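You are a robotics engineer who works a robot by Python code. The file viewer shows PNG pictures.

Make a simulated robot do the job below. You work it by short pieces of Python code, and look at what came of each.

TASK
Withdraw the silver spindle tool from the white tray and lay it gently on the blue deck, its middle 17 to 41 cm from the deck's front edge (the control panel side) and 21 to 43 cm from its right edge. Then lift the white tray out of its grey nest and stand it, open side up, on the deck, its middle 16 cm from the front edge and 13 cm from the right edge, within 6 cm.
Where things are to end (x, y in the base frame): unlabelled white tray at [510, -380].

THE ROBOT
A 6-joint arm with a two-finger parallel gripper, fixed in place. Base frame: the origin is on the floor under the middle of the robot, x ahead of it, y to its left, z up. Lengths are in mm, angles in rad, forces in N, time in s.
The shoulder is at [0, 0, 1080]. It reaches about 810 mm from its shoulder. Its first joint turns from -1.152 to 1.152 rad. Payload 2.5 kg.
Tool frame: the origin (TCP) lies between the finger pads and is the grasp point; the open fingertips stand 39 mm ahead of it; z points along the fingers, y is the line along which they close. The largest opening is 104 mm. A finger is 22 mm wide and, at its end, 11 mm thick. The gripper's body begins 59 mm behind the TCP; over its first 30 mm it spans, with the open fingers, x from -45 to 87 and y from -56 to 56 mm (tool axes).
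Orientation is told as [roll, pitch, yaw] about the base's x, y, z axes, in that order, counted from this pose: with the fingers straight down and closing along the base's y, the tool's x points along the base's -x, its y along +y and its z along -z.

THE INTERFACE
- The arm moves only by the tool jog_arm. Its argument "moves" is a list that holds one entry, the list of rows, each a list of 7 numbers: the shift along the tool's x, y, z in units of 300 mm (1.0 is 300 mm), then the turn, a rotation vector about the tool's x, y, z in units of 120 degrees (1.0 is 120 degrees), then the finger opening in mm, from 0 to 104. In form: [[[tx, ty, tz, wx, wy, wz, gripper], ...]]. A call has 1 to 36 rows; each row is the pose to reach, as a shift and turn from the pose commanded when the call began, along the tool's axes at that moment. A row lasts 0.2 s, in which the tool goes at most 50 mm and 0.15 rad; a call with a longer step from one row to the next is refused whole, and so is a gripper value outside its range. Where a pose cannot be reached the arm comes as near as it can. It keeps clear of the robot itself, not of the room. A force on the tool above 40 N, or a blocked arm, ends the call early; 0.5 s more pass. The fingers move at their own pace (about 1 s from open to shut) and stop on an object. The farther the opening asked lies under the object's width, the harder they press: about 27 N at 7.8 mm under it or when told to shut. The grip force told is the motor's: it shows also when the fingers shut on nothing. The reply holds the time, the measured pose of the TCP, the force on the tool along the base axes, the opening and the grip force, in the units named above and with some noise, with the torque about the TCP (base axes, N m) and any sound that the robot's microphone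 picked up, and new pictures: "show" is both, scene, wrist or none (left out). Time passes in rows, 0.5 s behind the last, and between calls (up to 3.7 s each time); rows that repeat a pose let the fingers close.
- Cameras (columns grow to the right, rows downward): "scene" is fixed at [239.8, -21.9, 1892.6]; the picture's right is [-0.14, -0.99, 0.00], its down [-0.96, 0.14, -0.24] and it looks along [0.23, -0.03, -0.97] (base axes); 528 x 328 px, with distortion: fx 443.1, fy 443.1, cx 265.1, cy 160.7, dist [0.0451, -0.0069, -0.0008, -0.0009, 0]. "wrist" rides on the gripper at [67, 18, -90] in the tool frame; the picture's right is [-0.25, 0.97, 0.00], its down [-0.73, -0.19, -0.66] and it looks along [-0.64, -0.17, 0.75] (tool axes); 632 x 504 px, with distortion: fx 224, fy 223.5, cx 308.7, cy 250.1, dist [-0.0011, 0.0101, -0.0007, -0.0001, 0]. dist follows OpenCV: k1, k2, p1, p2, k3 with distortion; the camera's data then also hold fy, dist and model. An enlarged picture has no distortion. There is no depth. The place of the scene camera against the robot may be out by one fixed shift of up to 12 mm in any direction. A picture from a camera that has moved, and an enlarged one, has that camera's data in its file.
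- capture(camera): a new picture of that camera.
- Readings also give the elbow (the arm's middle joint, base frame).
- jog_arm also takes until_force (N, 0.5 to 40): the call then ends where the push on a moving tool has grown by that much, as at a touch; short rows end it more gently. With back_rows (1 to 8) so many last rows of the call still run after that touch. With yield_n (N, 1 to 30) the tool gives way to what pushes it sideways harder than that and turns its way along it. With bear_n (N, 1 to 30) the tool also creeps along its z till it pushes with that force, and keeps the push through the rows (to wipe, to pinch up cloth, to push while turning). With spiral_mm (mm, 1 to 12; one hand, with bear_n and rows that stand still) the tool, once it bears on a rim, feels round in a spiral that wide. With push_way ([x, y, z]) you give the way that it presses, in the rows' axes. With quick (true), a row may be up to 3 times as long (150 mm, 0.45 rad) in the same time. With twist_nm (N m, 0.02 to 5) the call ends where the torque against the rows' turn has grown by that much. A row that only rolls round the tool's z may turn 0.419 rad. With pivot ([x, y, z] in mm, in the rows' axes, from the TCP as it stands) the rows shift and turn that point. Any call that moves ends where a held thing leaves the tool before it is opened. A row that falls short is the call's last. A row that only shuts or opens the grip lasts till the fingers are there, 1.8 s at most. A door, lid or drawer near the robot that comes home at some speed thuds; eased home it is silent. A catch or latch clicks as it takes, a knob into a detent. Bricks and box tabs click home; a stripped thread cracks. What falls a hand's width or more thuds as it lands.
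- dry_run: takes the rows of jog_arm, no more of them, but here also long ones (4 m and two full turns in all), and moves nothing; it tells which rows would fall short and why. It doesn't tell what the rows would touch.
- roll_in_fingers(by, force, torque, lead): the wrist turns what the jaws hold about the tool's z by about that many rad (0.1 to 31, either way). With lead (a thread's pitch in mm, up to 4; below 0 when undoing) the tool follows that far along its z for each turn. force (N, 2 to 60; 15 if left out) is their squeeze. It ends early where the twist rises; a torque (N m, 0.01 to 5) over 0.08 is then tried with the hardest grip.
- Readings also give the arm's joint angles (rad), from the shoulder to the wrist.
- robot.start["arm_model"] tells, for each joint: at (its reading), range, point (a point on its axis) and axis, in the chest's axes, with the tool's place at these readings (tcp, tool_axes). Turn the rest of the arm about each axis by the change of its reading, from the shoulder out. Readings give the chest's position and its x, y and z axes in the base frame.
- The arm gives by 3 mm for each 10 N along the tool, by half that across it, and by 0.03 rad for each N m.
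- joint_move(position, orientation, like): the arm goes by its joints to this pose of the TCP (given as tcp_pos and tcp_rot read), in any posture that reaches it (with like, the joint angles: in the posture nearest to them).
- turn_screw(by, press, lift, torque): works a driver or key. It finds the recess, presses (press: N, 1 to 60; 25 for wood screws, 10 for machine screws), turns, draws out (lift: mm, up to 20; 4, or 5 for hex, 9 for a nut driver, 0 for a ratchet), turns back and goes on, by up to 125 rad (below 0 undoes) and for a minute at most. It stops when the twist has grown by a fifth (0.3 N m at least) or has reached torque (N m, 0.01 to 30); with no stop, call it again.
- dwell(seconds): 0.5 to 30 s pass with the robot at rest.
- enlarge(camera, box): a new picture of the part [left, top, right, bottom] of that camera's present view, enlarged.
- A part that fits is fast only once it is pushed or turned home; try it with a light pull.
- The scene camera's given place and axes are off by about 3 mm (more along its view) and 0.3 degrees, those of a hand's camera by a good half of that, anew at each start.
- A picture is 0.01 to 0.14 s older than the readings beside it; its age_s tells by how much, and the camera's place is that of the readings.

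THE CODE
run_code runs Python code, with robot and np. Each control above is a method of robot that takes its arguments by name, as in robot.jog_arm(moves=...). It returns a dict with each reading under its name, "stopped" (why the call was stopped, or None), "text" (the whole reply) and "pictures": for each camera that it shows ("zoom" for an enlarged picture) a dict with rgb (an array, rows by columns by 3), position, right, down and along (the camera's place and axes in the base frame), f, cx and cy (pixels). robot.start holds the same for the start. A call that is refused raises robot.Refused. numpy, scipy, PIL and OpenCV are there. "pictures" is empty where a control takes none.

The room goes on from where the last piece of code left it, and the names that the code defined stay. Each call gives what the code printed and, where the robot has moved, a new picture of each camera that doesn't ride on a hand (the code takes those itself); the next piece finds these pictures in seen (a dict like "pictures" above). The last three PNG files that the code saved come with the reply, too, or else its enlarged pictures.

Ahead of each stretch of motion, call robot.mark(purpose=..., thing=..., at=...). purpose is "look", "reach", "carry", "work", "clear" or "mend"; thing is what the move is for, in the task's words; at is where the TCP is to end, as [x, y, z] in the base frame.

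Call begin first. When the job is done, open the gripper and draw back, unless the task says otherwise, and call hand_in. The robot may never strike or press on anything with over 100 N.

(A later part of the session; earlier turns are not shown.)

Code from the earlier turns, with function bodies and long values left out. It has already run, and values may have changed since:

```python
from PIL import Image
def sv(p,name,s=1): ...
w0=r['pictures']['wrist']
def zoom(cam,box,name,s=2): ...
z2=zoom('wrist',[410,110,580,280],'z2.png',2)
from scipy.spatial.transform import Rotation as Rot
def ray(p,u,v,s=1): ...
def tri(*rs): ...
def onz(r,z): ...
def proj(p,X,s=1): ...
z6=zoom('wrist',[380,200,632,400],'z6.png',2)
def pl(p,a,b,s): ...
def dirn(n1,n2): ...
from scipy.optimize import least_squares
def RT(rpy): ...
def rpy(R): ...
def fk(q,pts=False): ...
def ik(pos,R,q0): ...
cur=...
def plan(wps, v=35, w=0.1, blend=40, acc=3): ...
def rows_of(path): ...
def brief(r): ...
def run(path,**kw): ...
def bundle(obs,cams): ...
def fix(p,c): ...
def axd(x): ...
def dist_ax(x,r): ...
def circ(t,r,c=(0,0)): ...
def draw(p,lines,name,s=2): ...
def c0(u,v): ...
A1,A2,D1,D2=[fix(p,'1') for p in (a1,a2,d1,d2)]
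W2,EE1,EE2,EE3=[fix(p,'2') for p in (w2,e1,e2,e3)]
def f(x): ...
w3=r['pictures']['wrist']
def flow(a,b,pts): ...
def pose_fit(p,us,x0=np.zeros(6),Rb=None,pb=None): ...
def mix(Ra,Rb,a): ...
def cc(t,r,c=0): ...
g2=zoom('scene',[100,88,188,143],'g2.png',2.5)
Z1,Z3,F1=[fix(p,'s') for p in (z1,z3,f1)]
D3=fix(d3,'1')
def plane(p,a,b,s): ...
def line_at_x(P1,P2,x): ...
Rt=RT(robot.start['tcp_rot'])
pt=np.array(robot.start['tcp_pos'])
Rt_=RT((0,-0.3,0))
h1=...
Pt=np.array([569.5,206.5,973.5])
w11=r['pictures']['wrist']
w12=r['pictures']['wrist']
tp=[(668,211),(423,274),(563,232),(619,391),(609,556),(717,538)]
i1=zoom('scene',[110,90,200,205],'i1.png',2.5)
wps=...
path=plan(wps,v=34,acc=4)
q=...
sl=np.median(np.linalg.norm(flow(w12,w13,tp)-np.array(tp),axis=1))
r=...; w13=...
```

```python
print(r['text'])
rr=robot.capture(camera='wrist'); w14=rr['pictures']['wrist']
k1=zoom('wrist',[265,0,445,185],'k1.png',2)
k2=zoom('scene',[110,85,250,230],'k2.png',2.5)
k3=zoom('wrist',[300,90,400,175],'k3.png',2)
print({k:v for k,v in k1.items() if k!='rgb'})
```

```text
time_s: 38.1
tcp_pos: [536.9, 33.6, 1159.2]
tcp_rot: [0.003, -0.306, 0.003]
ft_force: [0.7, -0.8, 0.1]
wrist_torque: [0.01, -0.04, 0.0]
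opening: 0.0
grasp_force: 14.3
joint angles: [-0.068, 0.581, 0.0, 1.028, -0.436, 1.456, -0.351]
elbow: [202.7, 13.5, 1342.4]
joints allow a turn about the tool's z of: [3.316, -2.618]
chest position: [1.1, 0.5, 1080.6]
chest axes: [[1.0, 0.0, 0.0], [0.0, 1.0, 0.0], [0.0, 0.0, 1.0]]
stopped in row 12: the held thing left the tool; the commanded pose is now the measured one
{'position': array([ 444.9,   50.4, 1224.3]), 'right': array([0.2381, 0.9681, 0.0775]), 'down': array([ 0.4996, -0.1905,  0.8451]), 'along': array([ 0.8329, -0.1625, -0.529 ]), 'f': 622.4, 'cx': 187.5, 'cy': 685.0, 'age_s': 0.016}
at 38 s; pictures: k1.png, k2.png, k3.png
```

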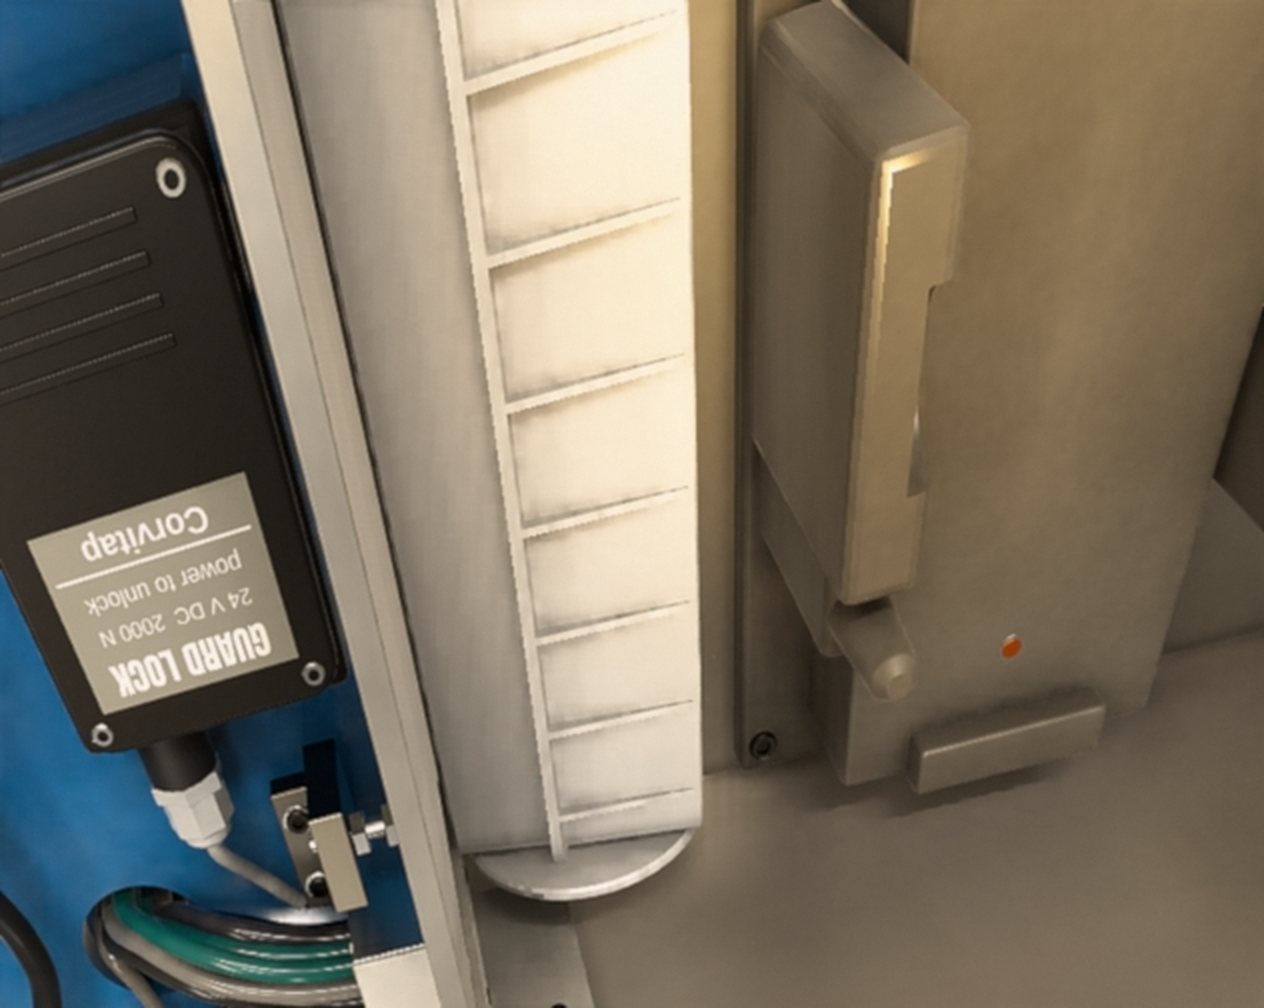

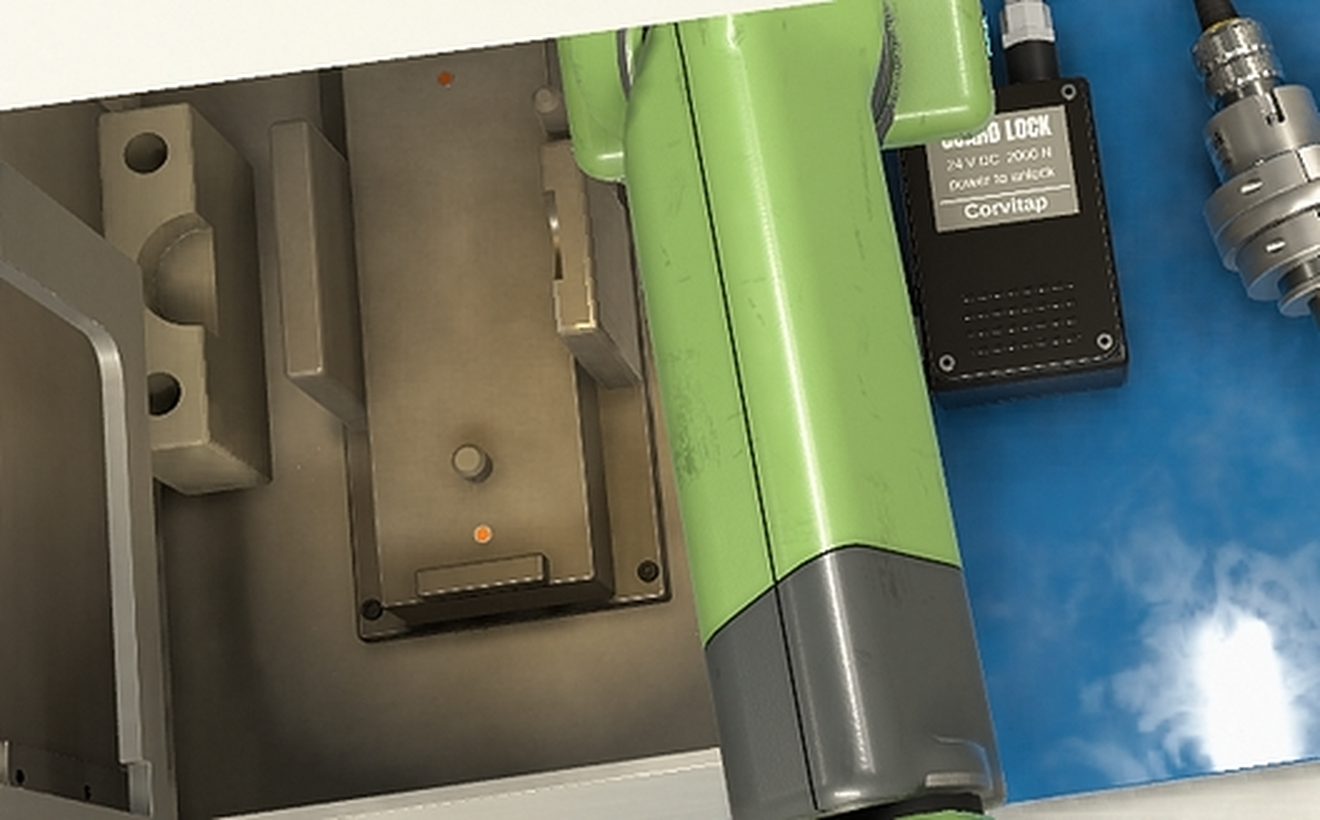

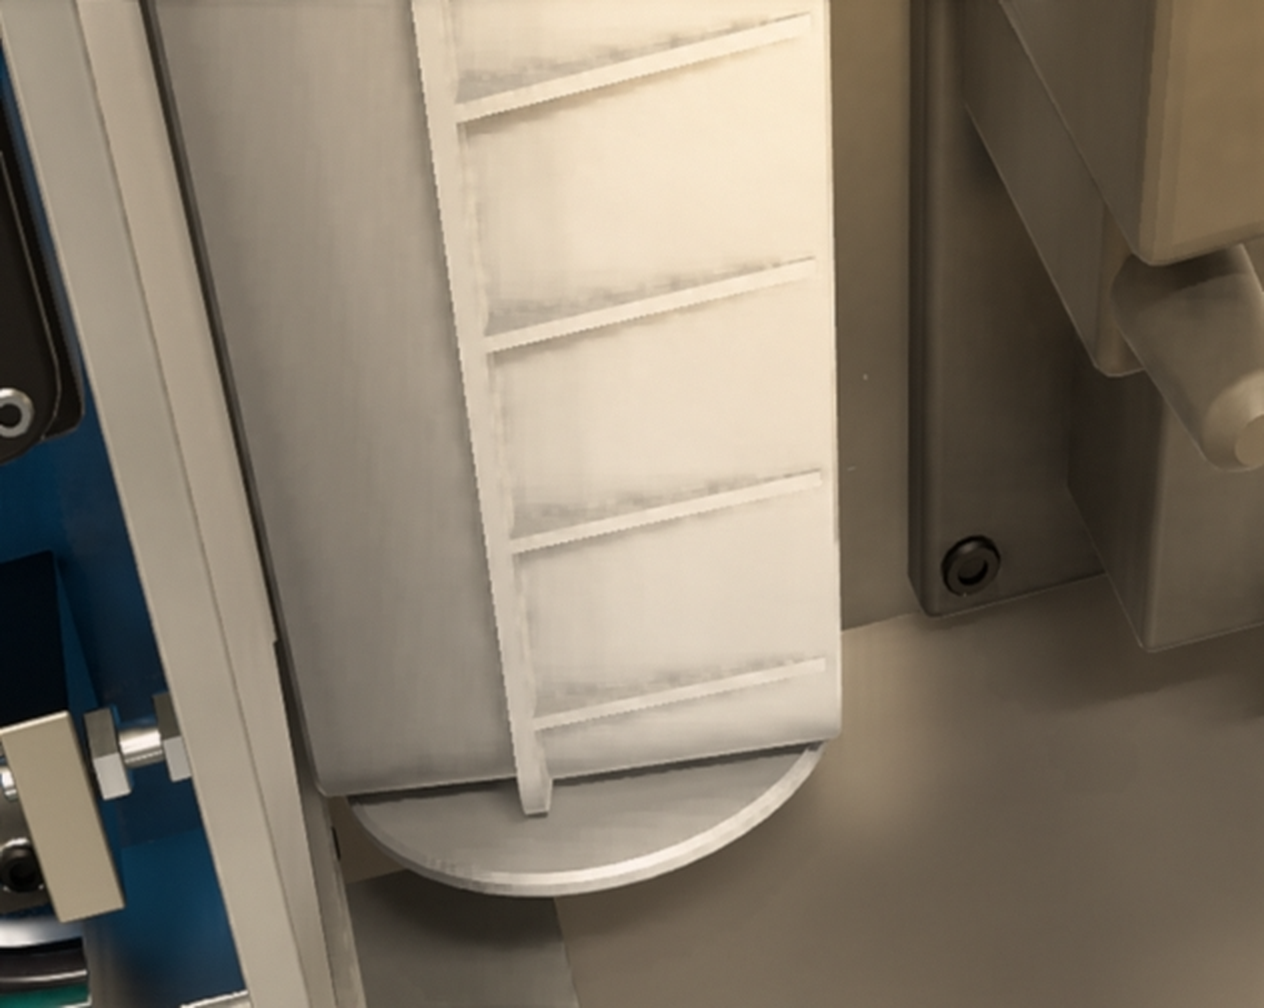

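```python
G2=fix(g2,'s');K2=fix(k2,'s')
rx=[onz(ray(G2,*uv,2.5),951.4) for uv in [(785,161),(798,321),(813,483),(828,648),(842,812)]]+[onz(ray(Z3,*uv,2.5),951.4) for uv in [(857,131),(873,302)]]
print(np.array(rx))
# camera check on fixed points
print('pin',tri(ray(k1,895,684,2),ray(G2,889,206,2.5)),'guide near',tri(ray(k1,880,162,2),ray(D3,170,637,2),ray(h1,206,257,2)),'guide far',tri(ray(k1,843,600,2),ray(G2,980,320,2.5)))
print('orange dot',tri(ray(k1,1011,647,2),ray(K2,445,78,2.5)),'rear screw',tri(ray(k1,763,745,2),ray(A1,532,421,2)))
print('lock screws',tri(ray(k1,170,177,2),ray(K2,947,361,2.5)),tri(ray(k1,101,735,2),ray(K2,1069,91,2.5)))
print('box FR',tri(ray(w14,664,458,2),ray(A1,219,922,2),ray(fix(z6,'0'),98,553,2),ray(h1,228,945,2)))
for z in (1000,1005,1010):
    print(z,'wall outer',onz(ray(k1,184,0,2),z),onz(ray(k3,250,1008,2),z),'inner',onz(ray(k1,236,0,2),z),onz(ray(k3,322,1008,2),z))
for z in (905,910,915):
    print(z,'flange ribs',[onz(ray(k1,*uv,2),z+4).tolist() for uv in [(465,88),(508,408),(538,641),(561,820)]])
    print('  rim',onz(ray(k1,688,10,2),z),onz(ray(k1,701,790,2),z),'bottom',onz(ray(k1,280,0,2),z-2),onz(ray(k1,452,830,2),z-2))
print('base plate edge',onz(ray(k1,738,300,2),830),onz(ray(k1,738,750,2),830),'guide foot',onz(ray(k1,757,50,2),838),onz(ray(k1,755,440,2),838))
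```

```text
[[645.2 165.8 951.4]
 [619.4 166.1 951.4]
 [593.6 166.1 951.4]
 [567.6 166.2 951.4]
 [542.1 166.4 951.4]
 [516.3 166.6 951.4]
 [490.4 166.6 951.4]]
pin (array([642.6, 154.4, 934.8]), [0.3, 0.3]) guide near (array([547.6, 145.4, 922.7]), [1.0, 0.3, 0.8]) guide far (array([628.5, 145.4, 918.5]), [0.5, 0.5])
orange dot (array([681.6, 207.3, 875.6]), [0.7, 0.7]) rear screw (array([719.6, 148.4, 836.2]), [0.7, 0.7])
lock screws (array([534.3,  10.8, 842.7]), [0.7, 0.7]) (array([650.8, -58.9, 841.1]), [0.0, 0.0])
box FR (array([ 742.4,   35.4, 1003.2]), [1.4, 0.6, 1.0, 0.7])
1000 wall outer [ 482.4   34.9 1000. ] [ 631.9   34.  1000. ] inner [ 484.   41. 1000.] [ 634.2   41.3 1000. ]
1005 wall outer [ 481.6   35.2 1005. ] [ 627.7   34.4 1005. ] inner [ 483.2   41.3 1005. ] [ 629.9   41.5 1005. ]
1010 wall outer [ 480.8   35.6 1010. ] [ 623.6   34.8 1010. ] inner [ 482.3   41.5 1010. ] [ 625.7   41.7 1010. ]
905 flange ribs [[520.7, 73.8, 909.0], [571.6, 74.0, 909.0], [622.5, 73.9, 909.0], [674.0, 73.8, 909.0]]
  rim [522.1 114.7 905. ] [679.1 113.9 905. ] bottom [502.9  44.5 903. ] [672.3  43.1 903. ]
910 flange ribs [[519.5, 73.4, 914.0], [569.6, 73.6, 914.0], [619.7, 73.5, 914.0], [670.3, 73.4, 914.0]]
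  rim [520.9 113.7 910. ] [675.4 112.9 910. ] bottom [502.   44.6 908. ] [668.7  43.2 908. ]
915 flange ribs [[518.3, 73.0, 919.0], [567.6, 73.2, 919.0], [616.9, 73.1, 919.0], [666.7, 73.0, 919.0]]
  rim [519.7 112.7 915. ] [671.8 111.9 915. ] bottom [501.1  44.7 913. ] [665.2  43.3 913. ]
base plate edge [596. 141. 830.] [722.5 141.5 830. ] guide foot [548.5 143.1 838. ] [625.6 143.8 838. ]
at 38 s; pictures: none, as the robot has not moved
```

```python
def onx(r,x):
    o,d=r; return (o+d*(x-o[0])/d[0]).round(1)
print('floor corner',tri(ray(A1,259,499,2),ray(W2,240,135,2),ray(w3,133,141,2),ray(h1,272,568,2)))
print('floor edge',[onx(ray(k1,720,773,2),x) for x in (733,735,737)])
for x in (696,702,710): print(x,[onx(ray(k3,*uv,2),x).tolist() for uv in [(352,797),(420,862),(560,886),(720,832),(822,745)]])
for x in (691,697,705): print(x,[onx(ray(A2,*uv,2),x).tolist() for uv in [(247,300),(226,335),(220,370),(228,400),(245,423)]],[onx(ray(h1,*uv,2),x).tolist() for uv in [(545,686),(580,684),(620,672)]])
# rib ends
fl=[(466,89),(488,262),(508,408),(523,533),(538,641),(551,736),(561,820)]
rm=[(676,18),(679,205),(684,361),(686,493),(689,606),(691,705),(692,793)]
for nm,us in (('flange',fl),('rim',rm)):
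    def f(x):
        d=np.array([1,x[3],x[4]]);d/=np.linalg.norm(d)
        return np.concatenate([proj(k1,x[:3]+d*25.8*i,2)[0]-u for i,u in enumerate(us)])
    s=least_squares(f,[520,90,905,0,0]);print(nm,s.x.round(3),np.abs(s.fun).max().round(1))
im=Image.fromarray(z2['rgb']).crop((160,80,440,300)).resize((1260,990),Image.LANCZOS); im.save('m1.png')
```

```text
floor corner (array([736.9,  39.4, 818. ]), [0.5, 1.4, 1.4, 2.3])
floor edge [array([733. , 136.5, 825.1]), array([735. , 137.1, 822.3]), array([737. , 137.7, 819.5])]
696 [[696.0, 47.7, 883.9], [696.0, 55.4, 901.9], [696.0, 73.4, 914.3], [696.0, 96.0, 911.6], [696.0, 112.6, 899.1]]
702 [[702.0, 47.6, 875.8], [702.0, 55.5, 894.2], [702.0, 74.0, 906.9], [702.0, 97.1, 904.1], [702.0, 114.1, 891.3]]
710 [[710.0, 47.6, 865.0], [710.0, 55.7, 883.9], [710.0, 74.7, 897.0], [710.0, 98.6, 894.1], [710.0, 116.1, 881.0]]
691 [[691.0, 163.0, 897.1], [691.0, 158.0, 906.1], [691.0, 156.1, 915.9], [691.0, 156.9, 925.0], [691.0, 159.5, 932.5]] [[691.0, 179.4, 950.8], [691.0, 191.2, 952.8], [691.0, 204.8, 951.4]]
697 [[697.0, 162.5, 889.1], [697.0, 157.4, 898.3], [697.0, 155.3, 908.4], [697.0, 156.2, 917.7], [697.0, 158.9, 925.4]] [[697.0, 178.2, 947.0], [697.0, 190.3, 949.0], [697.0, 204.4, 947.6]]
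705 [[705.0, 161.7, 878.3], [705.0, 156.4, 887.8], [705.0, 154.3, 898.3], [705.0, 155.2, 907.9], [705.0, 158.0, 915.8]] [[705.0, 176.7, 941.8], [705.0, 189.2, 944.0], [705.0, 203.7, 942.5]]
flange [522.992  74.535 900.466  -0.002   0.021] 0.8
rim [521.657 111.774 909.023  -0.006  -0.003] 0.9
at 38 s; pictures: m1.png
```

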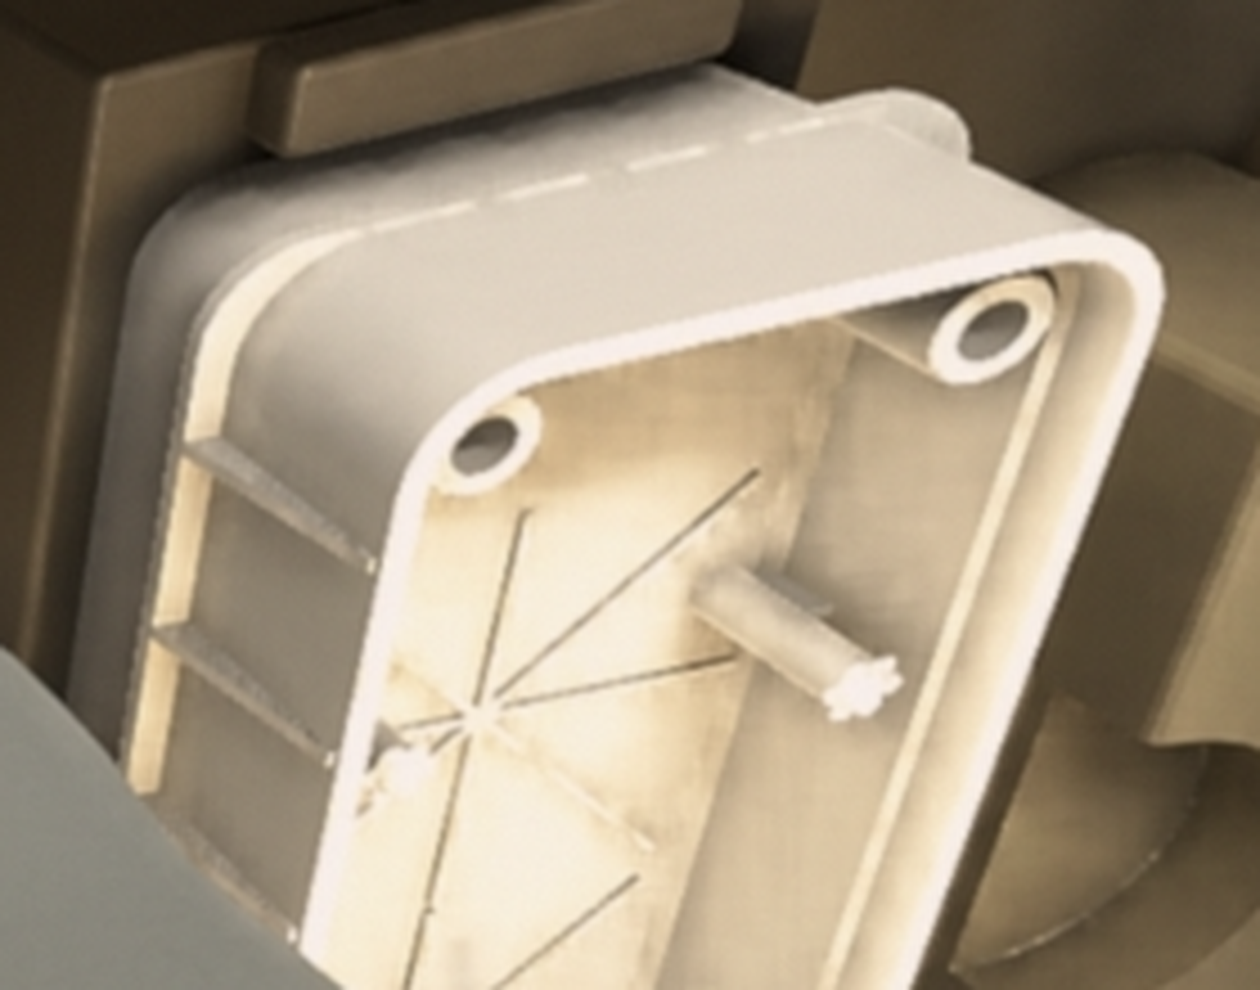

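```python
Rn=cur['R'];pn=cur['p']
def box(x0,x1,y0,y1,z0,z1):
    c=[np.array([[x0,y0,z],[x1,y0,z],[x1,y1,z],[x0,y1,z],[x0,y0,z]]) for z in (z0,z1)]
    return c
draw(K2,[pn+b@Rn.T for b in box(-45,87,-56,56,-59,-89)+box(-45,87,-56,56,-119,-119)],'m2.png',2.5)
draw(fix(i1,'s'),[np.array([570.3,206,1049])+b@Rt_.T for b in box(-45,87,-56,56,-59,-89)+box(-45,87,-56,56,-119,-119)+box(-11,11,-51,-40,39,39)],'m3.png',2.5)
Rd=RT((-0.49,-0.1,0)); edge=np.array([0,11,39.])
for E in ([578,66.5,935],[578,66.5,902],[525,92.5,902]):
    P=np.array(E)-Rd@edge;q,e=ik(P,Rd,cur['q']);J=fk(q,True)[2];print(P.round(),q.round(2),round(e,2),J[3].round(),J[5].round())
    wall=np.c_[np.linspace(360,740,200),np.full(200,41.5),np.full(200,1008)];Wt=(wall-P)@Rd
    dd=np.maximum(np.maximum([-45,-56,-130]-Wt,Wt-[87,56,-59]),0);print(' wall clearance',np.linalg.norm(dd,axis=1).min().round(1))
qk,e=ik(np.array([528,104,890]),RT((0,0,0)),cur['q']);print('regrip',qk.round(2),e)
for psi in (-50,-65,-80,-90):
  for beta in (-0.2,0,0.2):
    Rf=Rot.from_euler('z',psi-90,degrees=True).as_matrix()@Rot.from_euler('x',60,degrees=True).as_matrix()@RT((0,beta,0))
    q=qk.copy();Ra=RT((0,beta,0));em=0
    for a_ in np.linspace(0,1,15):
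        P=np.array([500,-200,1080])*(1-a_)+a_*np.array([495,-385,865]);q,e=ik(P,mix(Ra,Rf,a_),q);em=max(em,e)
    J=fk(q,True)[2];print(psi,beta,q.round(2),round(em,1),J[3].round(),J[5].round())
```

```text
[574.  75. 974.] [-0.3   1.15  0.    0.64 -1.03  1.72 -0.11] 0.0 [ 298.   93. 1189.] [ 556.  173. 1157.]
 wall clearance 37.2
[574.  75. 941.] [-0.3   1.19  0.    0.69 -0.99  1.63 -0.03] 0.0 [ 302.   94. 1179.] [ 556.  173. 1124.]
 wall clearance 12.3
[521. 101. 941.] [-0.38  1.    0.    1.09 -0.94  1.43  0.22] 0.0 [ 272.  108. 1235.] [ 503.  199. 1124.]
 wall clearance 38.1
regrip [-0.19  1.04  0.    1.12 -0.32  1.16 -0.12] 3.2001306795039615e-11
-50 -0.2 [ 0.71  1.12  0.    1.64  2.86  0.85 -1.68] 80.8 [ 235. -201. 1198.] [ 329. -282.  957.]
-50 0 [ 0.7   1.12  0.    1.62  2.86  0.77 -1.62] 42.5 [ 237. -198. 1200.] [ 339. -283.  964.]
-50 0.2 [ 0.68  1.66  0.    0.03 -0.15  0.89  1.35] 127.0 [ 253. -205. 1022.] [ 464. -376. 1016.]
-65 -0.2 [ 0.42  1.22  0.    1.28  1.65 -0.93  0.96] 0.0 [ 291. -132. 1167.] [ 458. -207.  967.]
-65 0 [ 0.71  1.12  0.    1.64  2.86  0.81 -1.52] 86.1 [ 234. -202. 1200.] [ 330. -285.  960.]
-65 0.2 [ 0.48  1.71  0.    0.03 -1.08  1.03  2.37] 126.2 [ 287. -148. 1006.] [ 527. -271.  984.]
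-80 -0.2 [ 0.38  1.44  0.    0.7  -1.57  1.31  3.  ] 26.5 [ 307. -122. 1094.] [ 532. -212.  972.]
-80 0 [ 0.41  1.37  0.    0.8  -1.48  1.1   3.  ] 47.9 [ 301. -131. 1119.] [ 520. -227.  990.]
-80 0.2 [ 0.41  1.75  0.    0.03 -1.38  1.24  2.67] 120.9 [ 294. -127.  994.] [ 541. -234.  964.]
-90 -0.2 [ 0.37  1.5   0.    0.58 -1.58  1.46  3.  ] 14.1 [ 309. -120. 1075.] [ 541. -209.  967.]
-90 0 [ 0.38  1.47  0.    0.61 -1.53  1.32  3.  ] 36.3 [ 307. -124. 1085.] [ 537. -217.  976.]
-90 0.2 [ 0.39  1.76  0.    0.03 -1.47  1.37  2.76] 116.3 [ 296. -121.  992.] [ 545. -223.  960.]
at 38 s; pictures: m2.png, m3.png
```

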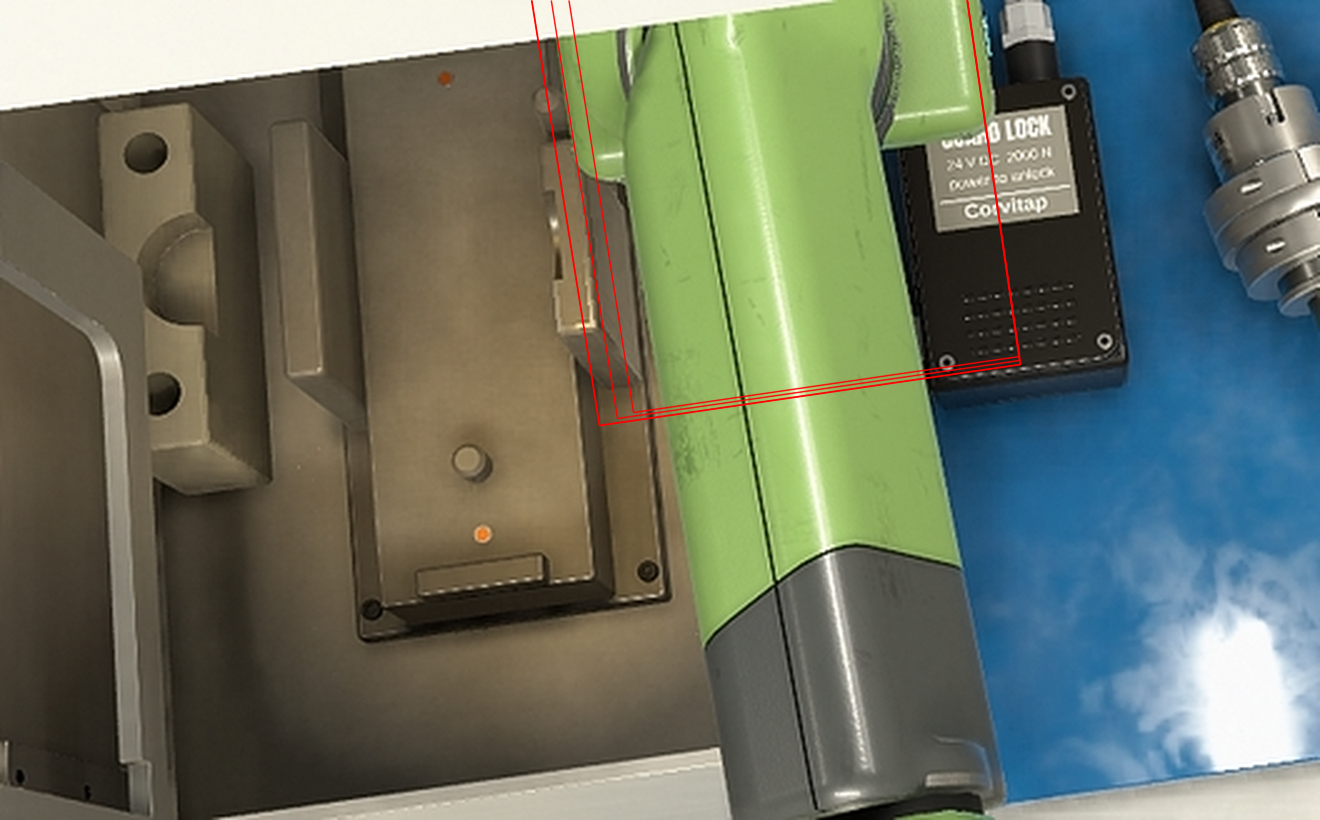

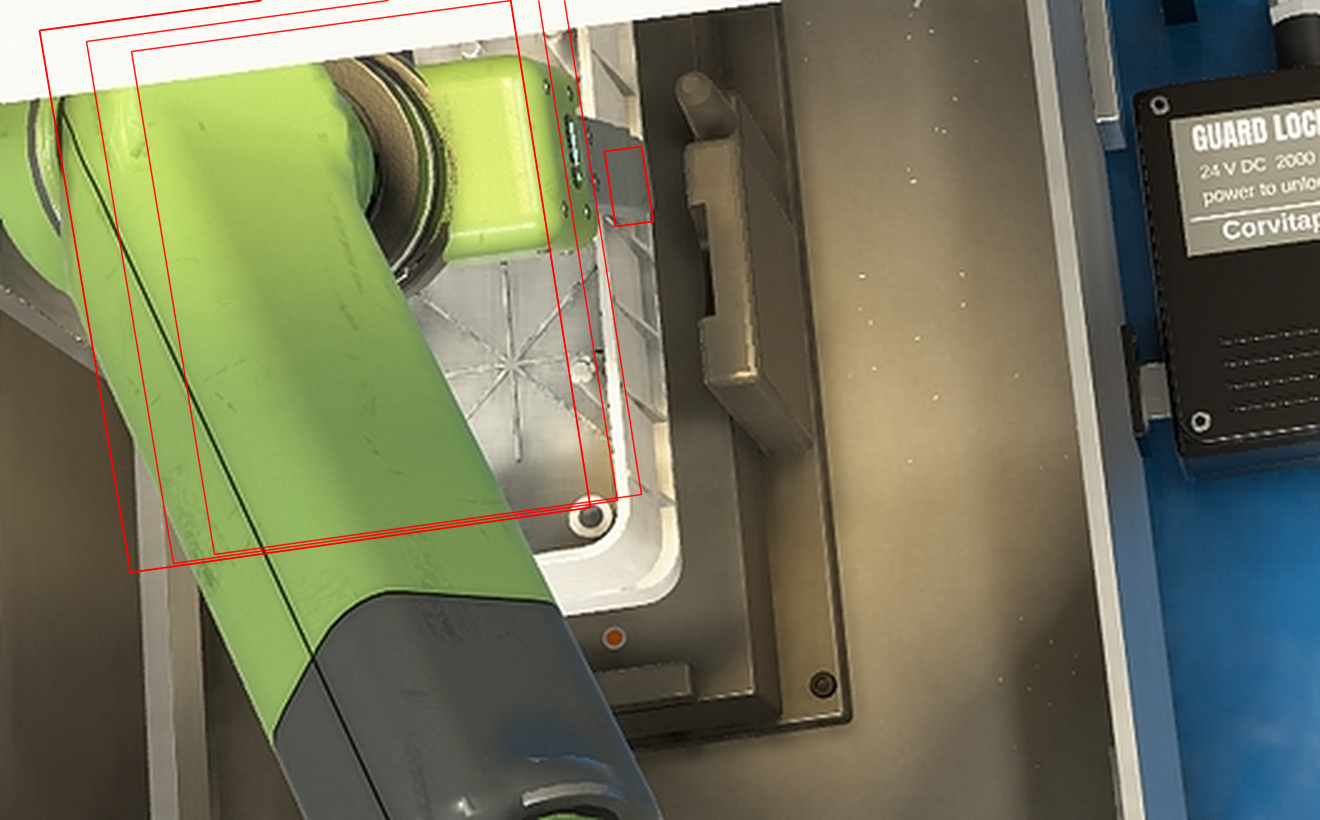

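```python
cur['g']=0.
wall=np.vstack([np.c_[np.linspace(360,740,120),np.full(120,y),np.full(120,z)] for y in (35,41.5) for z in np.arange(828,1010,10.)]+[np.c_[np.full(100,362),np.linspace(35,400,100),np.full(100,1008)]])
def dbox(X,lo,hi): return np.linalg.norm(np.maximum(np.maximum(np.array(lo)-X,X-np.array(hi)),0),axis=1).min()
def hand_clear(P,R,g,cloud):
    Wt=(cloud-P)@R
    return min(dbox(Wt,[-45,-58,-150],[45,58,-59]),dbox(Wt,[0,-25,-125],[95,56,-59]),dbox(Wt,[-11,-g/2-12,-59],[11,-g/2,39]),dbox(Wt,[-11,g/2,-59],[11,g/2+12,39]),dbox(Wt,[-18,-g/2-13,-59],[18,-g/2,5]),dbox(Wt,[-18,g/2,-59],[18,g/2+13,5]))
Pd=np.array([578,67,920])-Rd@edge
path=plan([((558,108,1085),mix(cur['R'],Rd,0.7),0),((570,98,1005),Rd,0,28),(Pd,Rd,0,18)],v=32,w=0.09)
print([round(float(hand_clear(p,R,g,wall))) for p,R,g in path])
t=robot.dry_run(moves=rows_of(path))['text'];print(t)
if 'every row' in t and min(hand_clear(p,R,g,wall) for p,R,g in path)>4:
    robot.mark(purpose='mend',thing='white tray',at=[574,76,941])
    r=run(path,show='wrist'); w15=r['pictures']['wrist']; sv(w15,'w15.png',2)
    n1=zoom('wrist',[180,80,450,300],'n1.png',2)
    n2=zoom('scene',[150,85,250,205],'n2.png',2.5)
```

```text
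[107, 99, 86, 72, 60, 48, 36, 30, 24, 17, 11, 7, 6]
every row is in reach
{'stopped': None, 'time_s': 41.1, 'tcp_pos': [573.3, 73.8, 958.2], 'tcp_rot': [-0.491, -0.097, -0.003], 'ft_force': [-0.3, -0.1, -0.1], 'wrist_torque': [-0.03, -0.02, 0.01], 'opening': 0.0, 'grasp_force': 25.9, 'joint angles': [-0.302, 1.168, 0.0, 0.663, -1.012, 1.681, -0.072]}
joints allow a turn about the tool's z of [2.967, -2.793]
at 41 s; pictures: scene, w15.png, n1.png, n2.png
```

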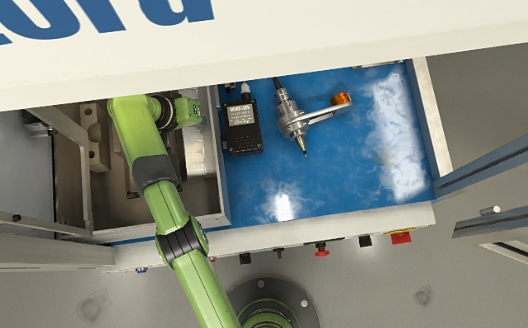

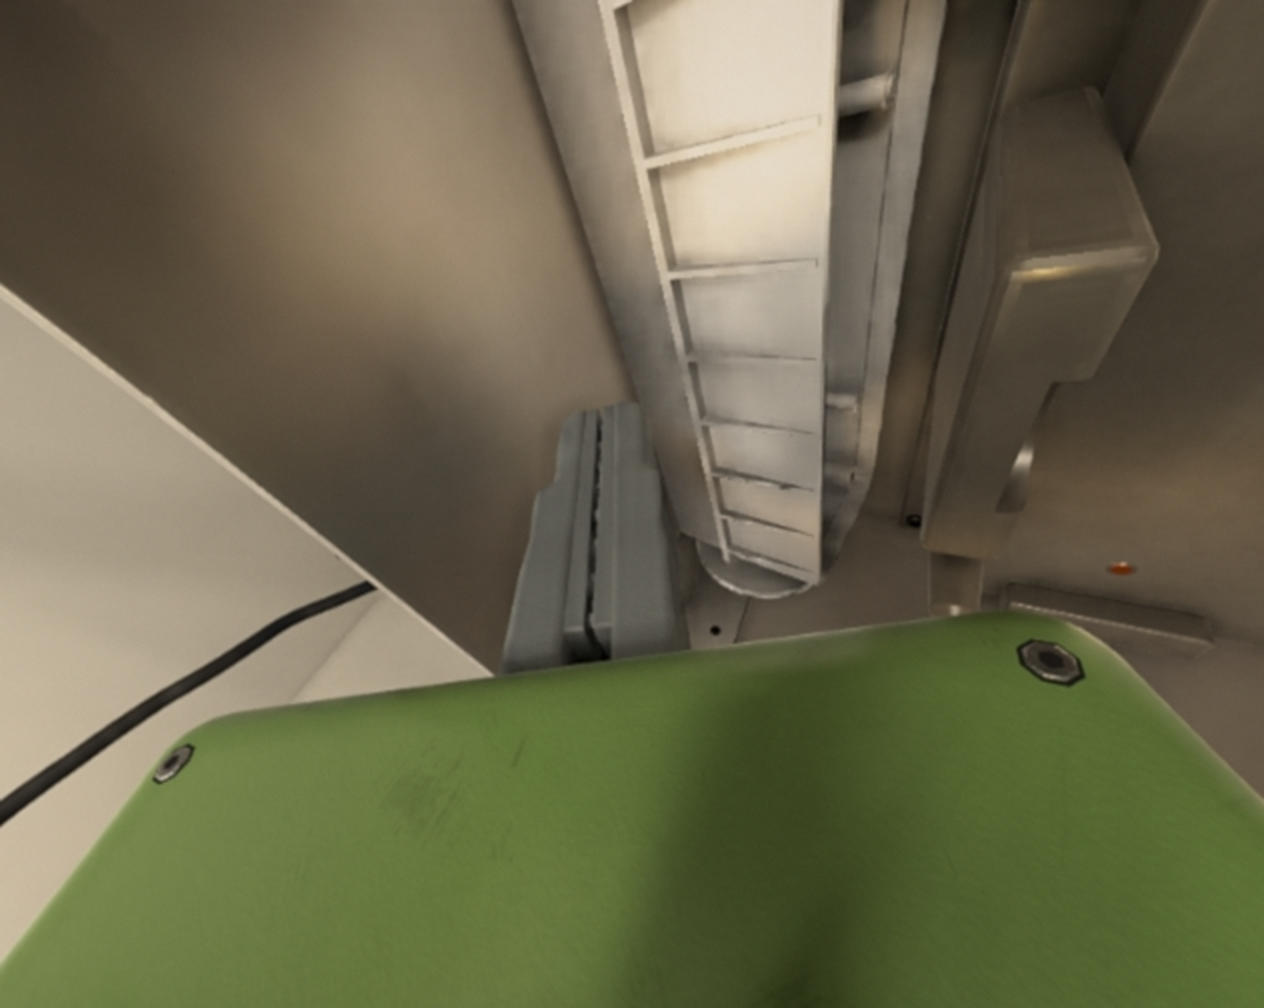

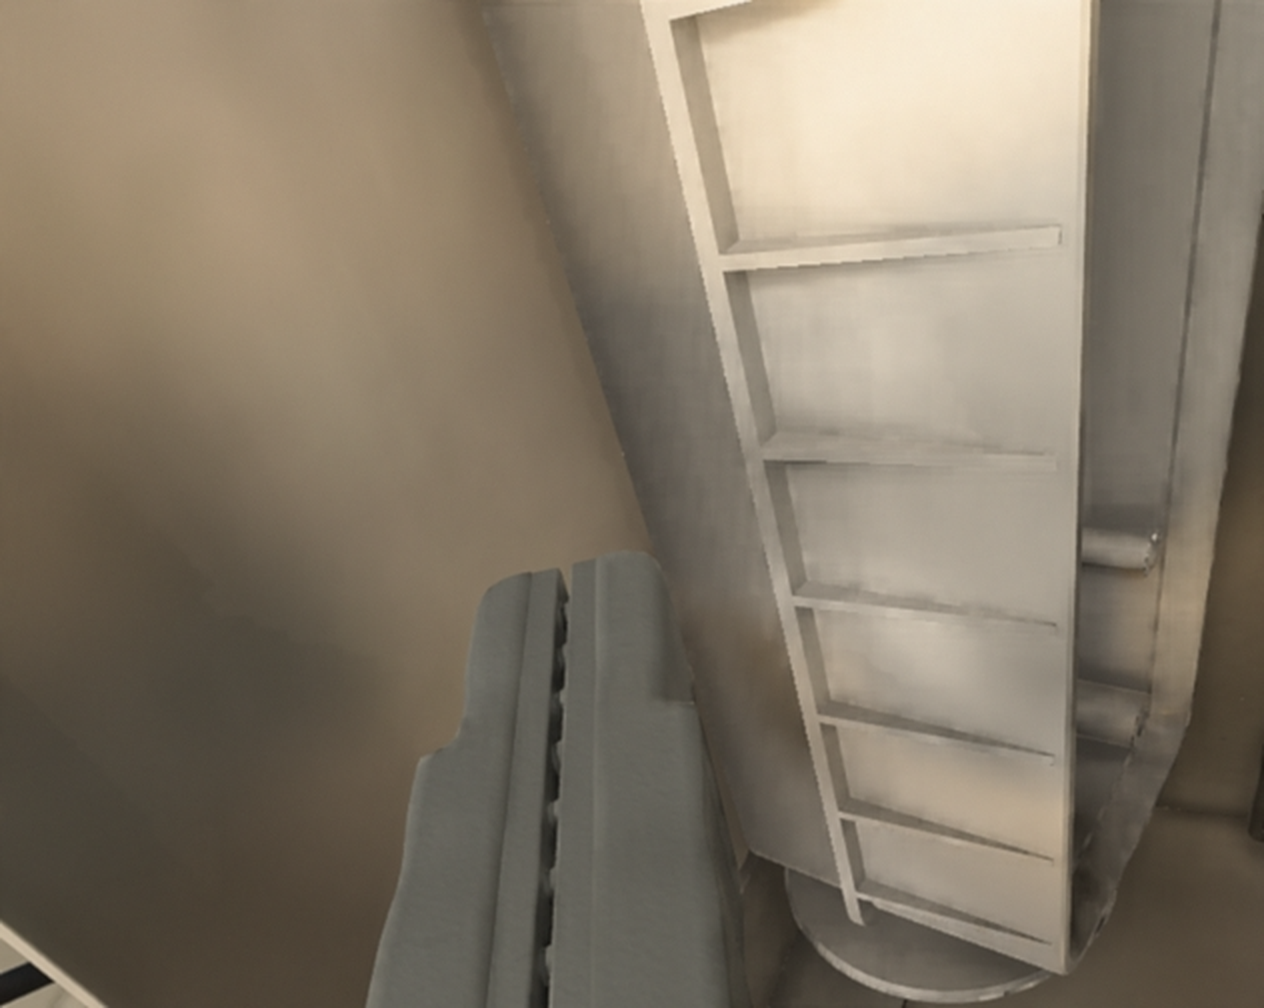

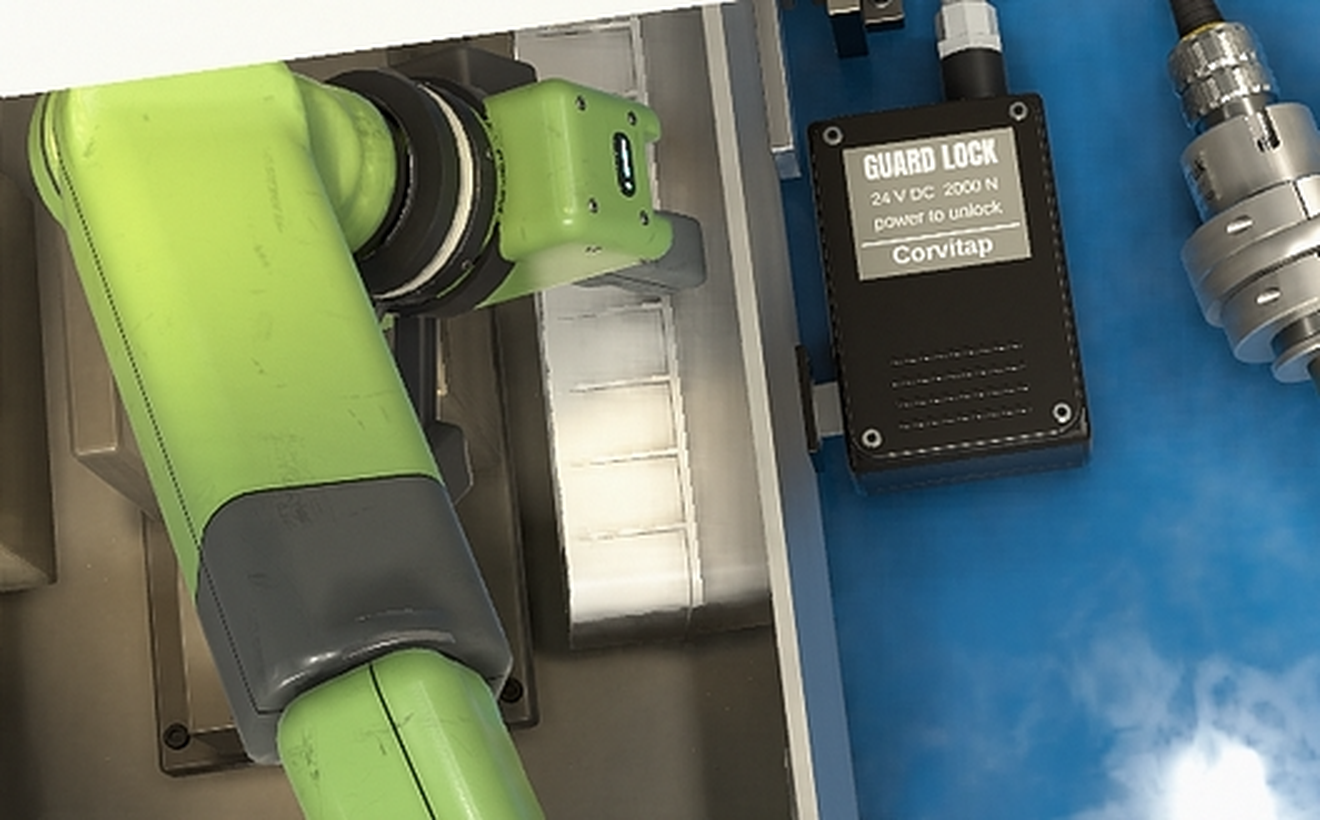

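```python
N2=fix(n2,'s')
for i,(a_,b_) in enumerate([((722,262),(1060,235)),((763,456),(1057,463)),((795,601),(1055,627)),((820,718),(1052,760))]):
    print('flange',tri(ray(n1,*a_,2),ray(k1,*fl[i+1],2)),'rim',tri(ray(n1,*b_,2),ray(k1,*rm[i+1],2)))
print('bottom far corner',tri(ray(n1,750,852,2),ray(k3,326,795,2)),'rim far corner',tri(ray(n1,1067,972,2),ray(k3,838,738,2)))
print('bottom edge',line_at_x(plane(n1,(485,10),(650,540),2),plane(k1,(280,0),(452,830),2),560))
print('lower rim',onz(ray(n1,1230,430,2),823),'plate edge',onz(ray(w15,960,270,2),822),onz(ray(w15,960,270,2),836))
print('near end',onz(ray(N2,630,640,2.5),835))
```

```text
flange (array([547.7,  74.1, 904.6]), [0.1, 0.1]) rim (array([548.7, 112.1, 905.7]), [0.2, 0.2])
flange (array([573.4,  74.4, 905.6]), [0.4, 0.4]) rim (array([574.4, 112.1, 907.1]), [0.3, 0.3])
flange (array([599.2,  74.2, 905.2]), [0.4, 0.4]) rim (array([600.3, 111.9, 906.6]), [0.2, 0.2])
flange (array([624.6,  74.3, 905.7]), [0.3, 0.3]) rim (array([625.3, 111.7, 908.2]), [0.4, 0.4])
bottom far corner (array([686.6,  43.9, 894. ]), [0.6, 0.6]) rim far corner (array([691.7, 113.9, 904.2]), [0.1, 0.1])
bottom edge [560.   43.8 892.7]
lower rim [623.4 127.1 823. ] plate edge [593.4 144.8 822. ] [586.8 144.  836. ]
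near end [475.2 105.  835. ]
at 41 s; pictures: none, as the robot has not moved
```

```python
cur['p']=np.array([573.4,74.2,958.3])
P1=np.array([578,67,892])-Rd@edge
robot.mark(purpose='mend',thing='white tray',at=[518,99,936])
r=run(plan([(P1,Rd,0)],v=4,acc=1),until_force=3)
print('edge',cur['p']+cur['R']@edge)
if r['stopped'] and (cur['p']+cur['R']@edge)[2]<910:
    path=[(cur['p'],cur['R'],0)]+plan([(cur['p']+[-55,23,0],cur['R'],0)],v=6,acc=2)
    r=run(path,bear_n=5,push_way=[float(v) for v in cur['R'].T@[0,0,-1]],show='wrist')
    w16=r['pictures']['wrist']; sv(w16,'w16.png',2)
    n3=zoom('wrist',[180,80,450,300],'n3.png',2)
    n4=zoom('scene',[150,85,250,225],'n4.png',2.5)
```

```text
{'stopped': None, 'time_s': 43.2, 'tcp_pos': [574.2, 75.9, 932.1], 'tcp_rot': [-0.491, -0.097, -0.003], 'ft_force': [0.3, -0.4, -0.1], 'wrist_torque': [-0.02, -0.05, 0.0], 'opening': 0.0, 'grasp_force': 26.3, 'joint angles': [-0.304, 1.201, 0.0, 0.688, -0.99, 1.614, -0.014]}
joints allow a turn about the tool's z of [2.967, -2.967]
edge [578.  67. 892.]
at 43 s; pictures: scene
```

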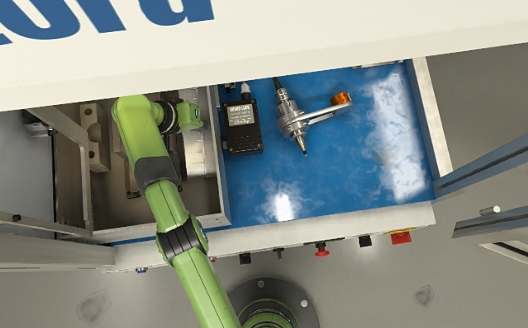

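```python
n3=zoom('wrist',[220,110,400,280],'n3.png',2)
print({k:v for k,v in n3.items() if k!='rgb'})
n4=zoom('scene',[165,90,235,150],'n4.png',2.5)
Rn=RT(r['tcp_rot']);pn=np.array(r['tcp_pos'])
for uv in [(575,563),(620,551),(655,565)]:
    o,d=ray(n1,*uv,2); o=Rn.T@(o-np.array([573.3,73.8,958.2])); d=Rn.T@d; print([(o+d*(x-o[0])/d[0]).round(1) for x in (9,11)])
```

```text
{'position': array([500.6, 134.2, 995. ]), 'right': array([ 0.2982,  0.8535, -0.4272]), 'down': array([0.6621, 0.1374, 0.7367]), 'along': array([ 0.6875, -0.5026, -0.5241]), 'f': 664.2, 'cx': 312.0, 'cy': 415.3, 'age_s': 0.032}
[array([ 9. ,  0.2, 20.2]), array([11. ,  0.8, 16.5])]
[array([ 9. ,  5.8, 20.6]), array([11. ,  6.2, 16.8])]
[array([ 9. ,  9.8, 15.4]), array([11. , 10.1, 11.8])]
at 43 s; pictures: n3.png, n4.png
```

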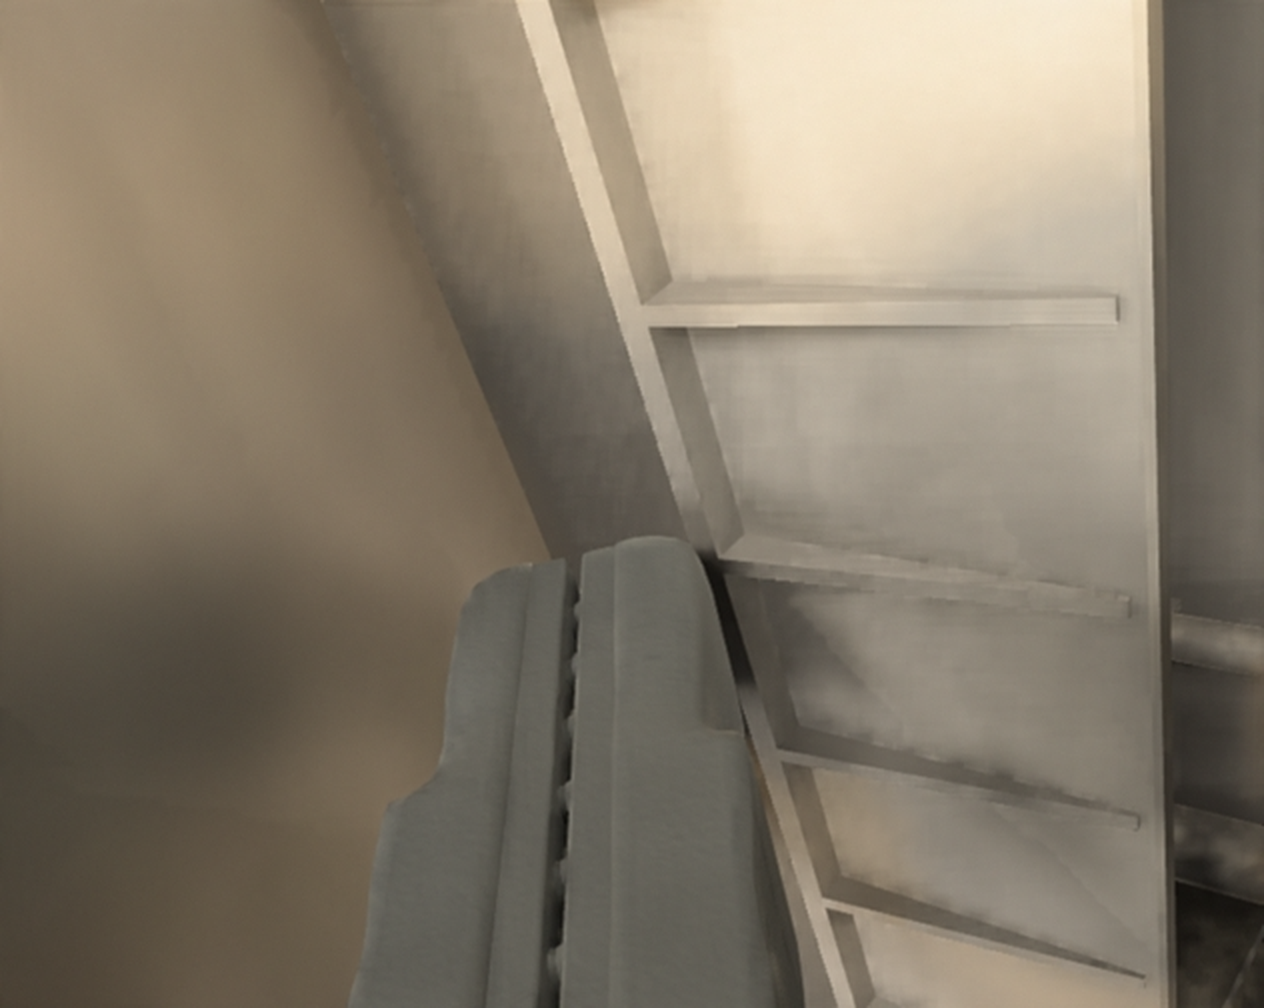

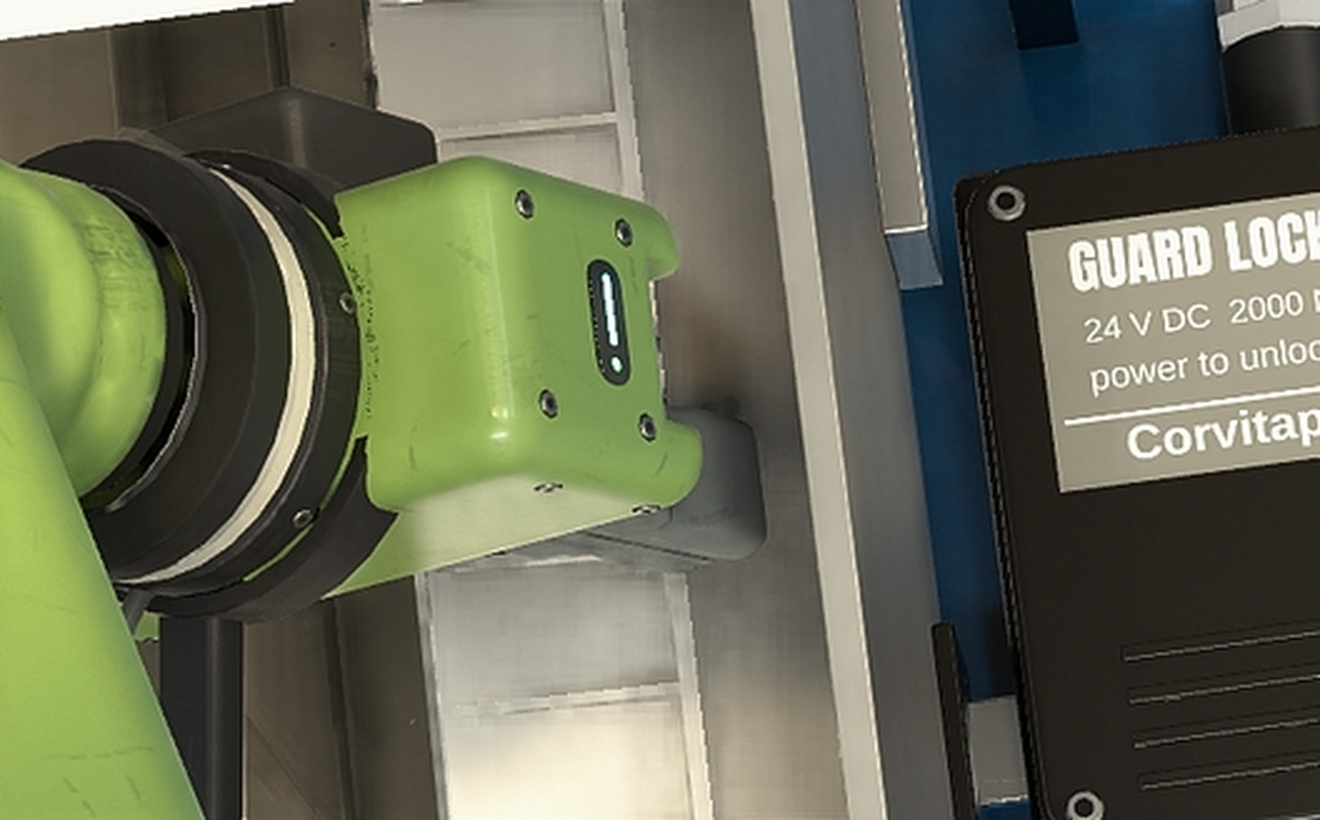

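```python
for g_,uv in [(104,(783,337)),(99.7,(774,339)),(85,(751,347)),(80.2,(748,349)),(72,(741,353)),(0,(602,408))]:
    o,d=ray(w0,*uv,2); o=Rt.T@(o-pt); d=Rt.T@d; print(g_,(o+d*(8.5-o[0])/d[0]).round(1))
def tipz(g): return 21+18*min(g,104)/104
def hand_clear(P,R,g,cloud):
    Wt=(cloud-P)@R;tz=tipz(g)+1
    return min(dbox(Wt,[-45,-57,-150],[45,57,-59]),dbox(Wt,[0,-25,-125],[95,56,-59]),dbox(Wt,[-11,-g/2-11,-59],[11,-g/2,tz]),dbox(Wt,[-11,g/2,-59],[11,g/2+11,tz]),dbox(Wt,[-18,-g/2-12,-59],[18,-g/2,tz-30]),dbox(Wt,[-18,g/2,-59],[18,g/2+12,tz-30]))
Rd=RT((-0.54,-0.1,0)); edge=np.array([0,9,21.])
path=plan([(np.array([577,66,905])-Rd@edge,Rd,0),(np.array([577,66,889])-Rd@edge,Rd,0)],v=4,w=0.03,acc=1)
print([round(float(hand_clear(p,R,g,wall)),1) for p,R,g in path]);print(path[-1][0])
print(robot.dry_run(moves=rows_of(path))['text'])
```

```text
104 [ 8.5 51.9 35.7]
99.7 [ 8.5 49.5 35.8]
85 [ 8.5 42.8 34.3]
80.2 [ 8.5 41.8 33.6]
72 [ 8.5 39.6 32.2]
0 [ 8.5 -0.3 19.6]
[11.0, 8.7, 7.5, 6.8, 7.3, 7.0, 6.8]
[574.73986067  69.07747769 911.526005  ]
every row is in reach
at 43 s; pictures: scene
```

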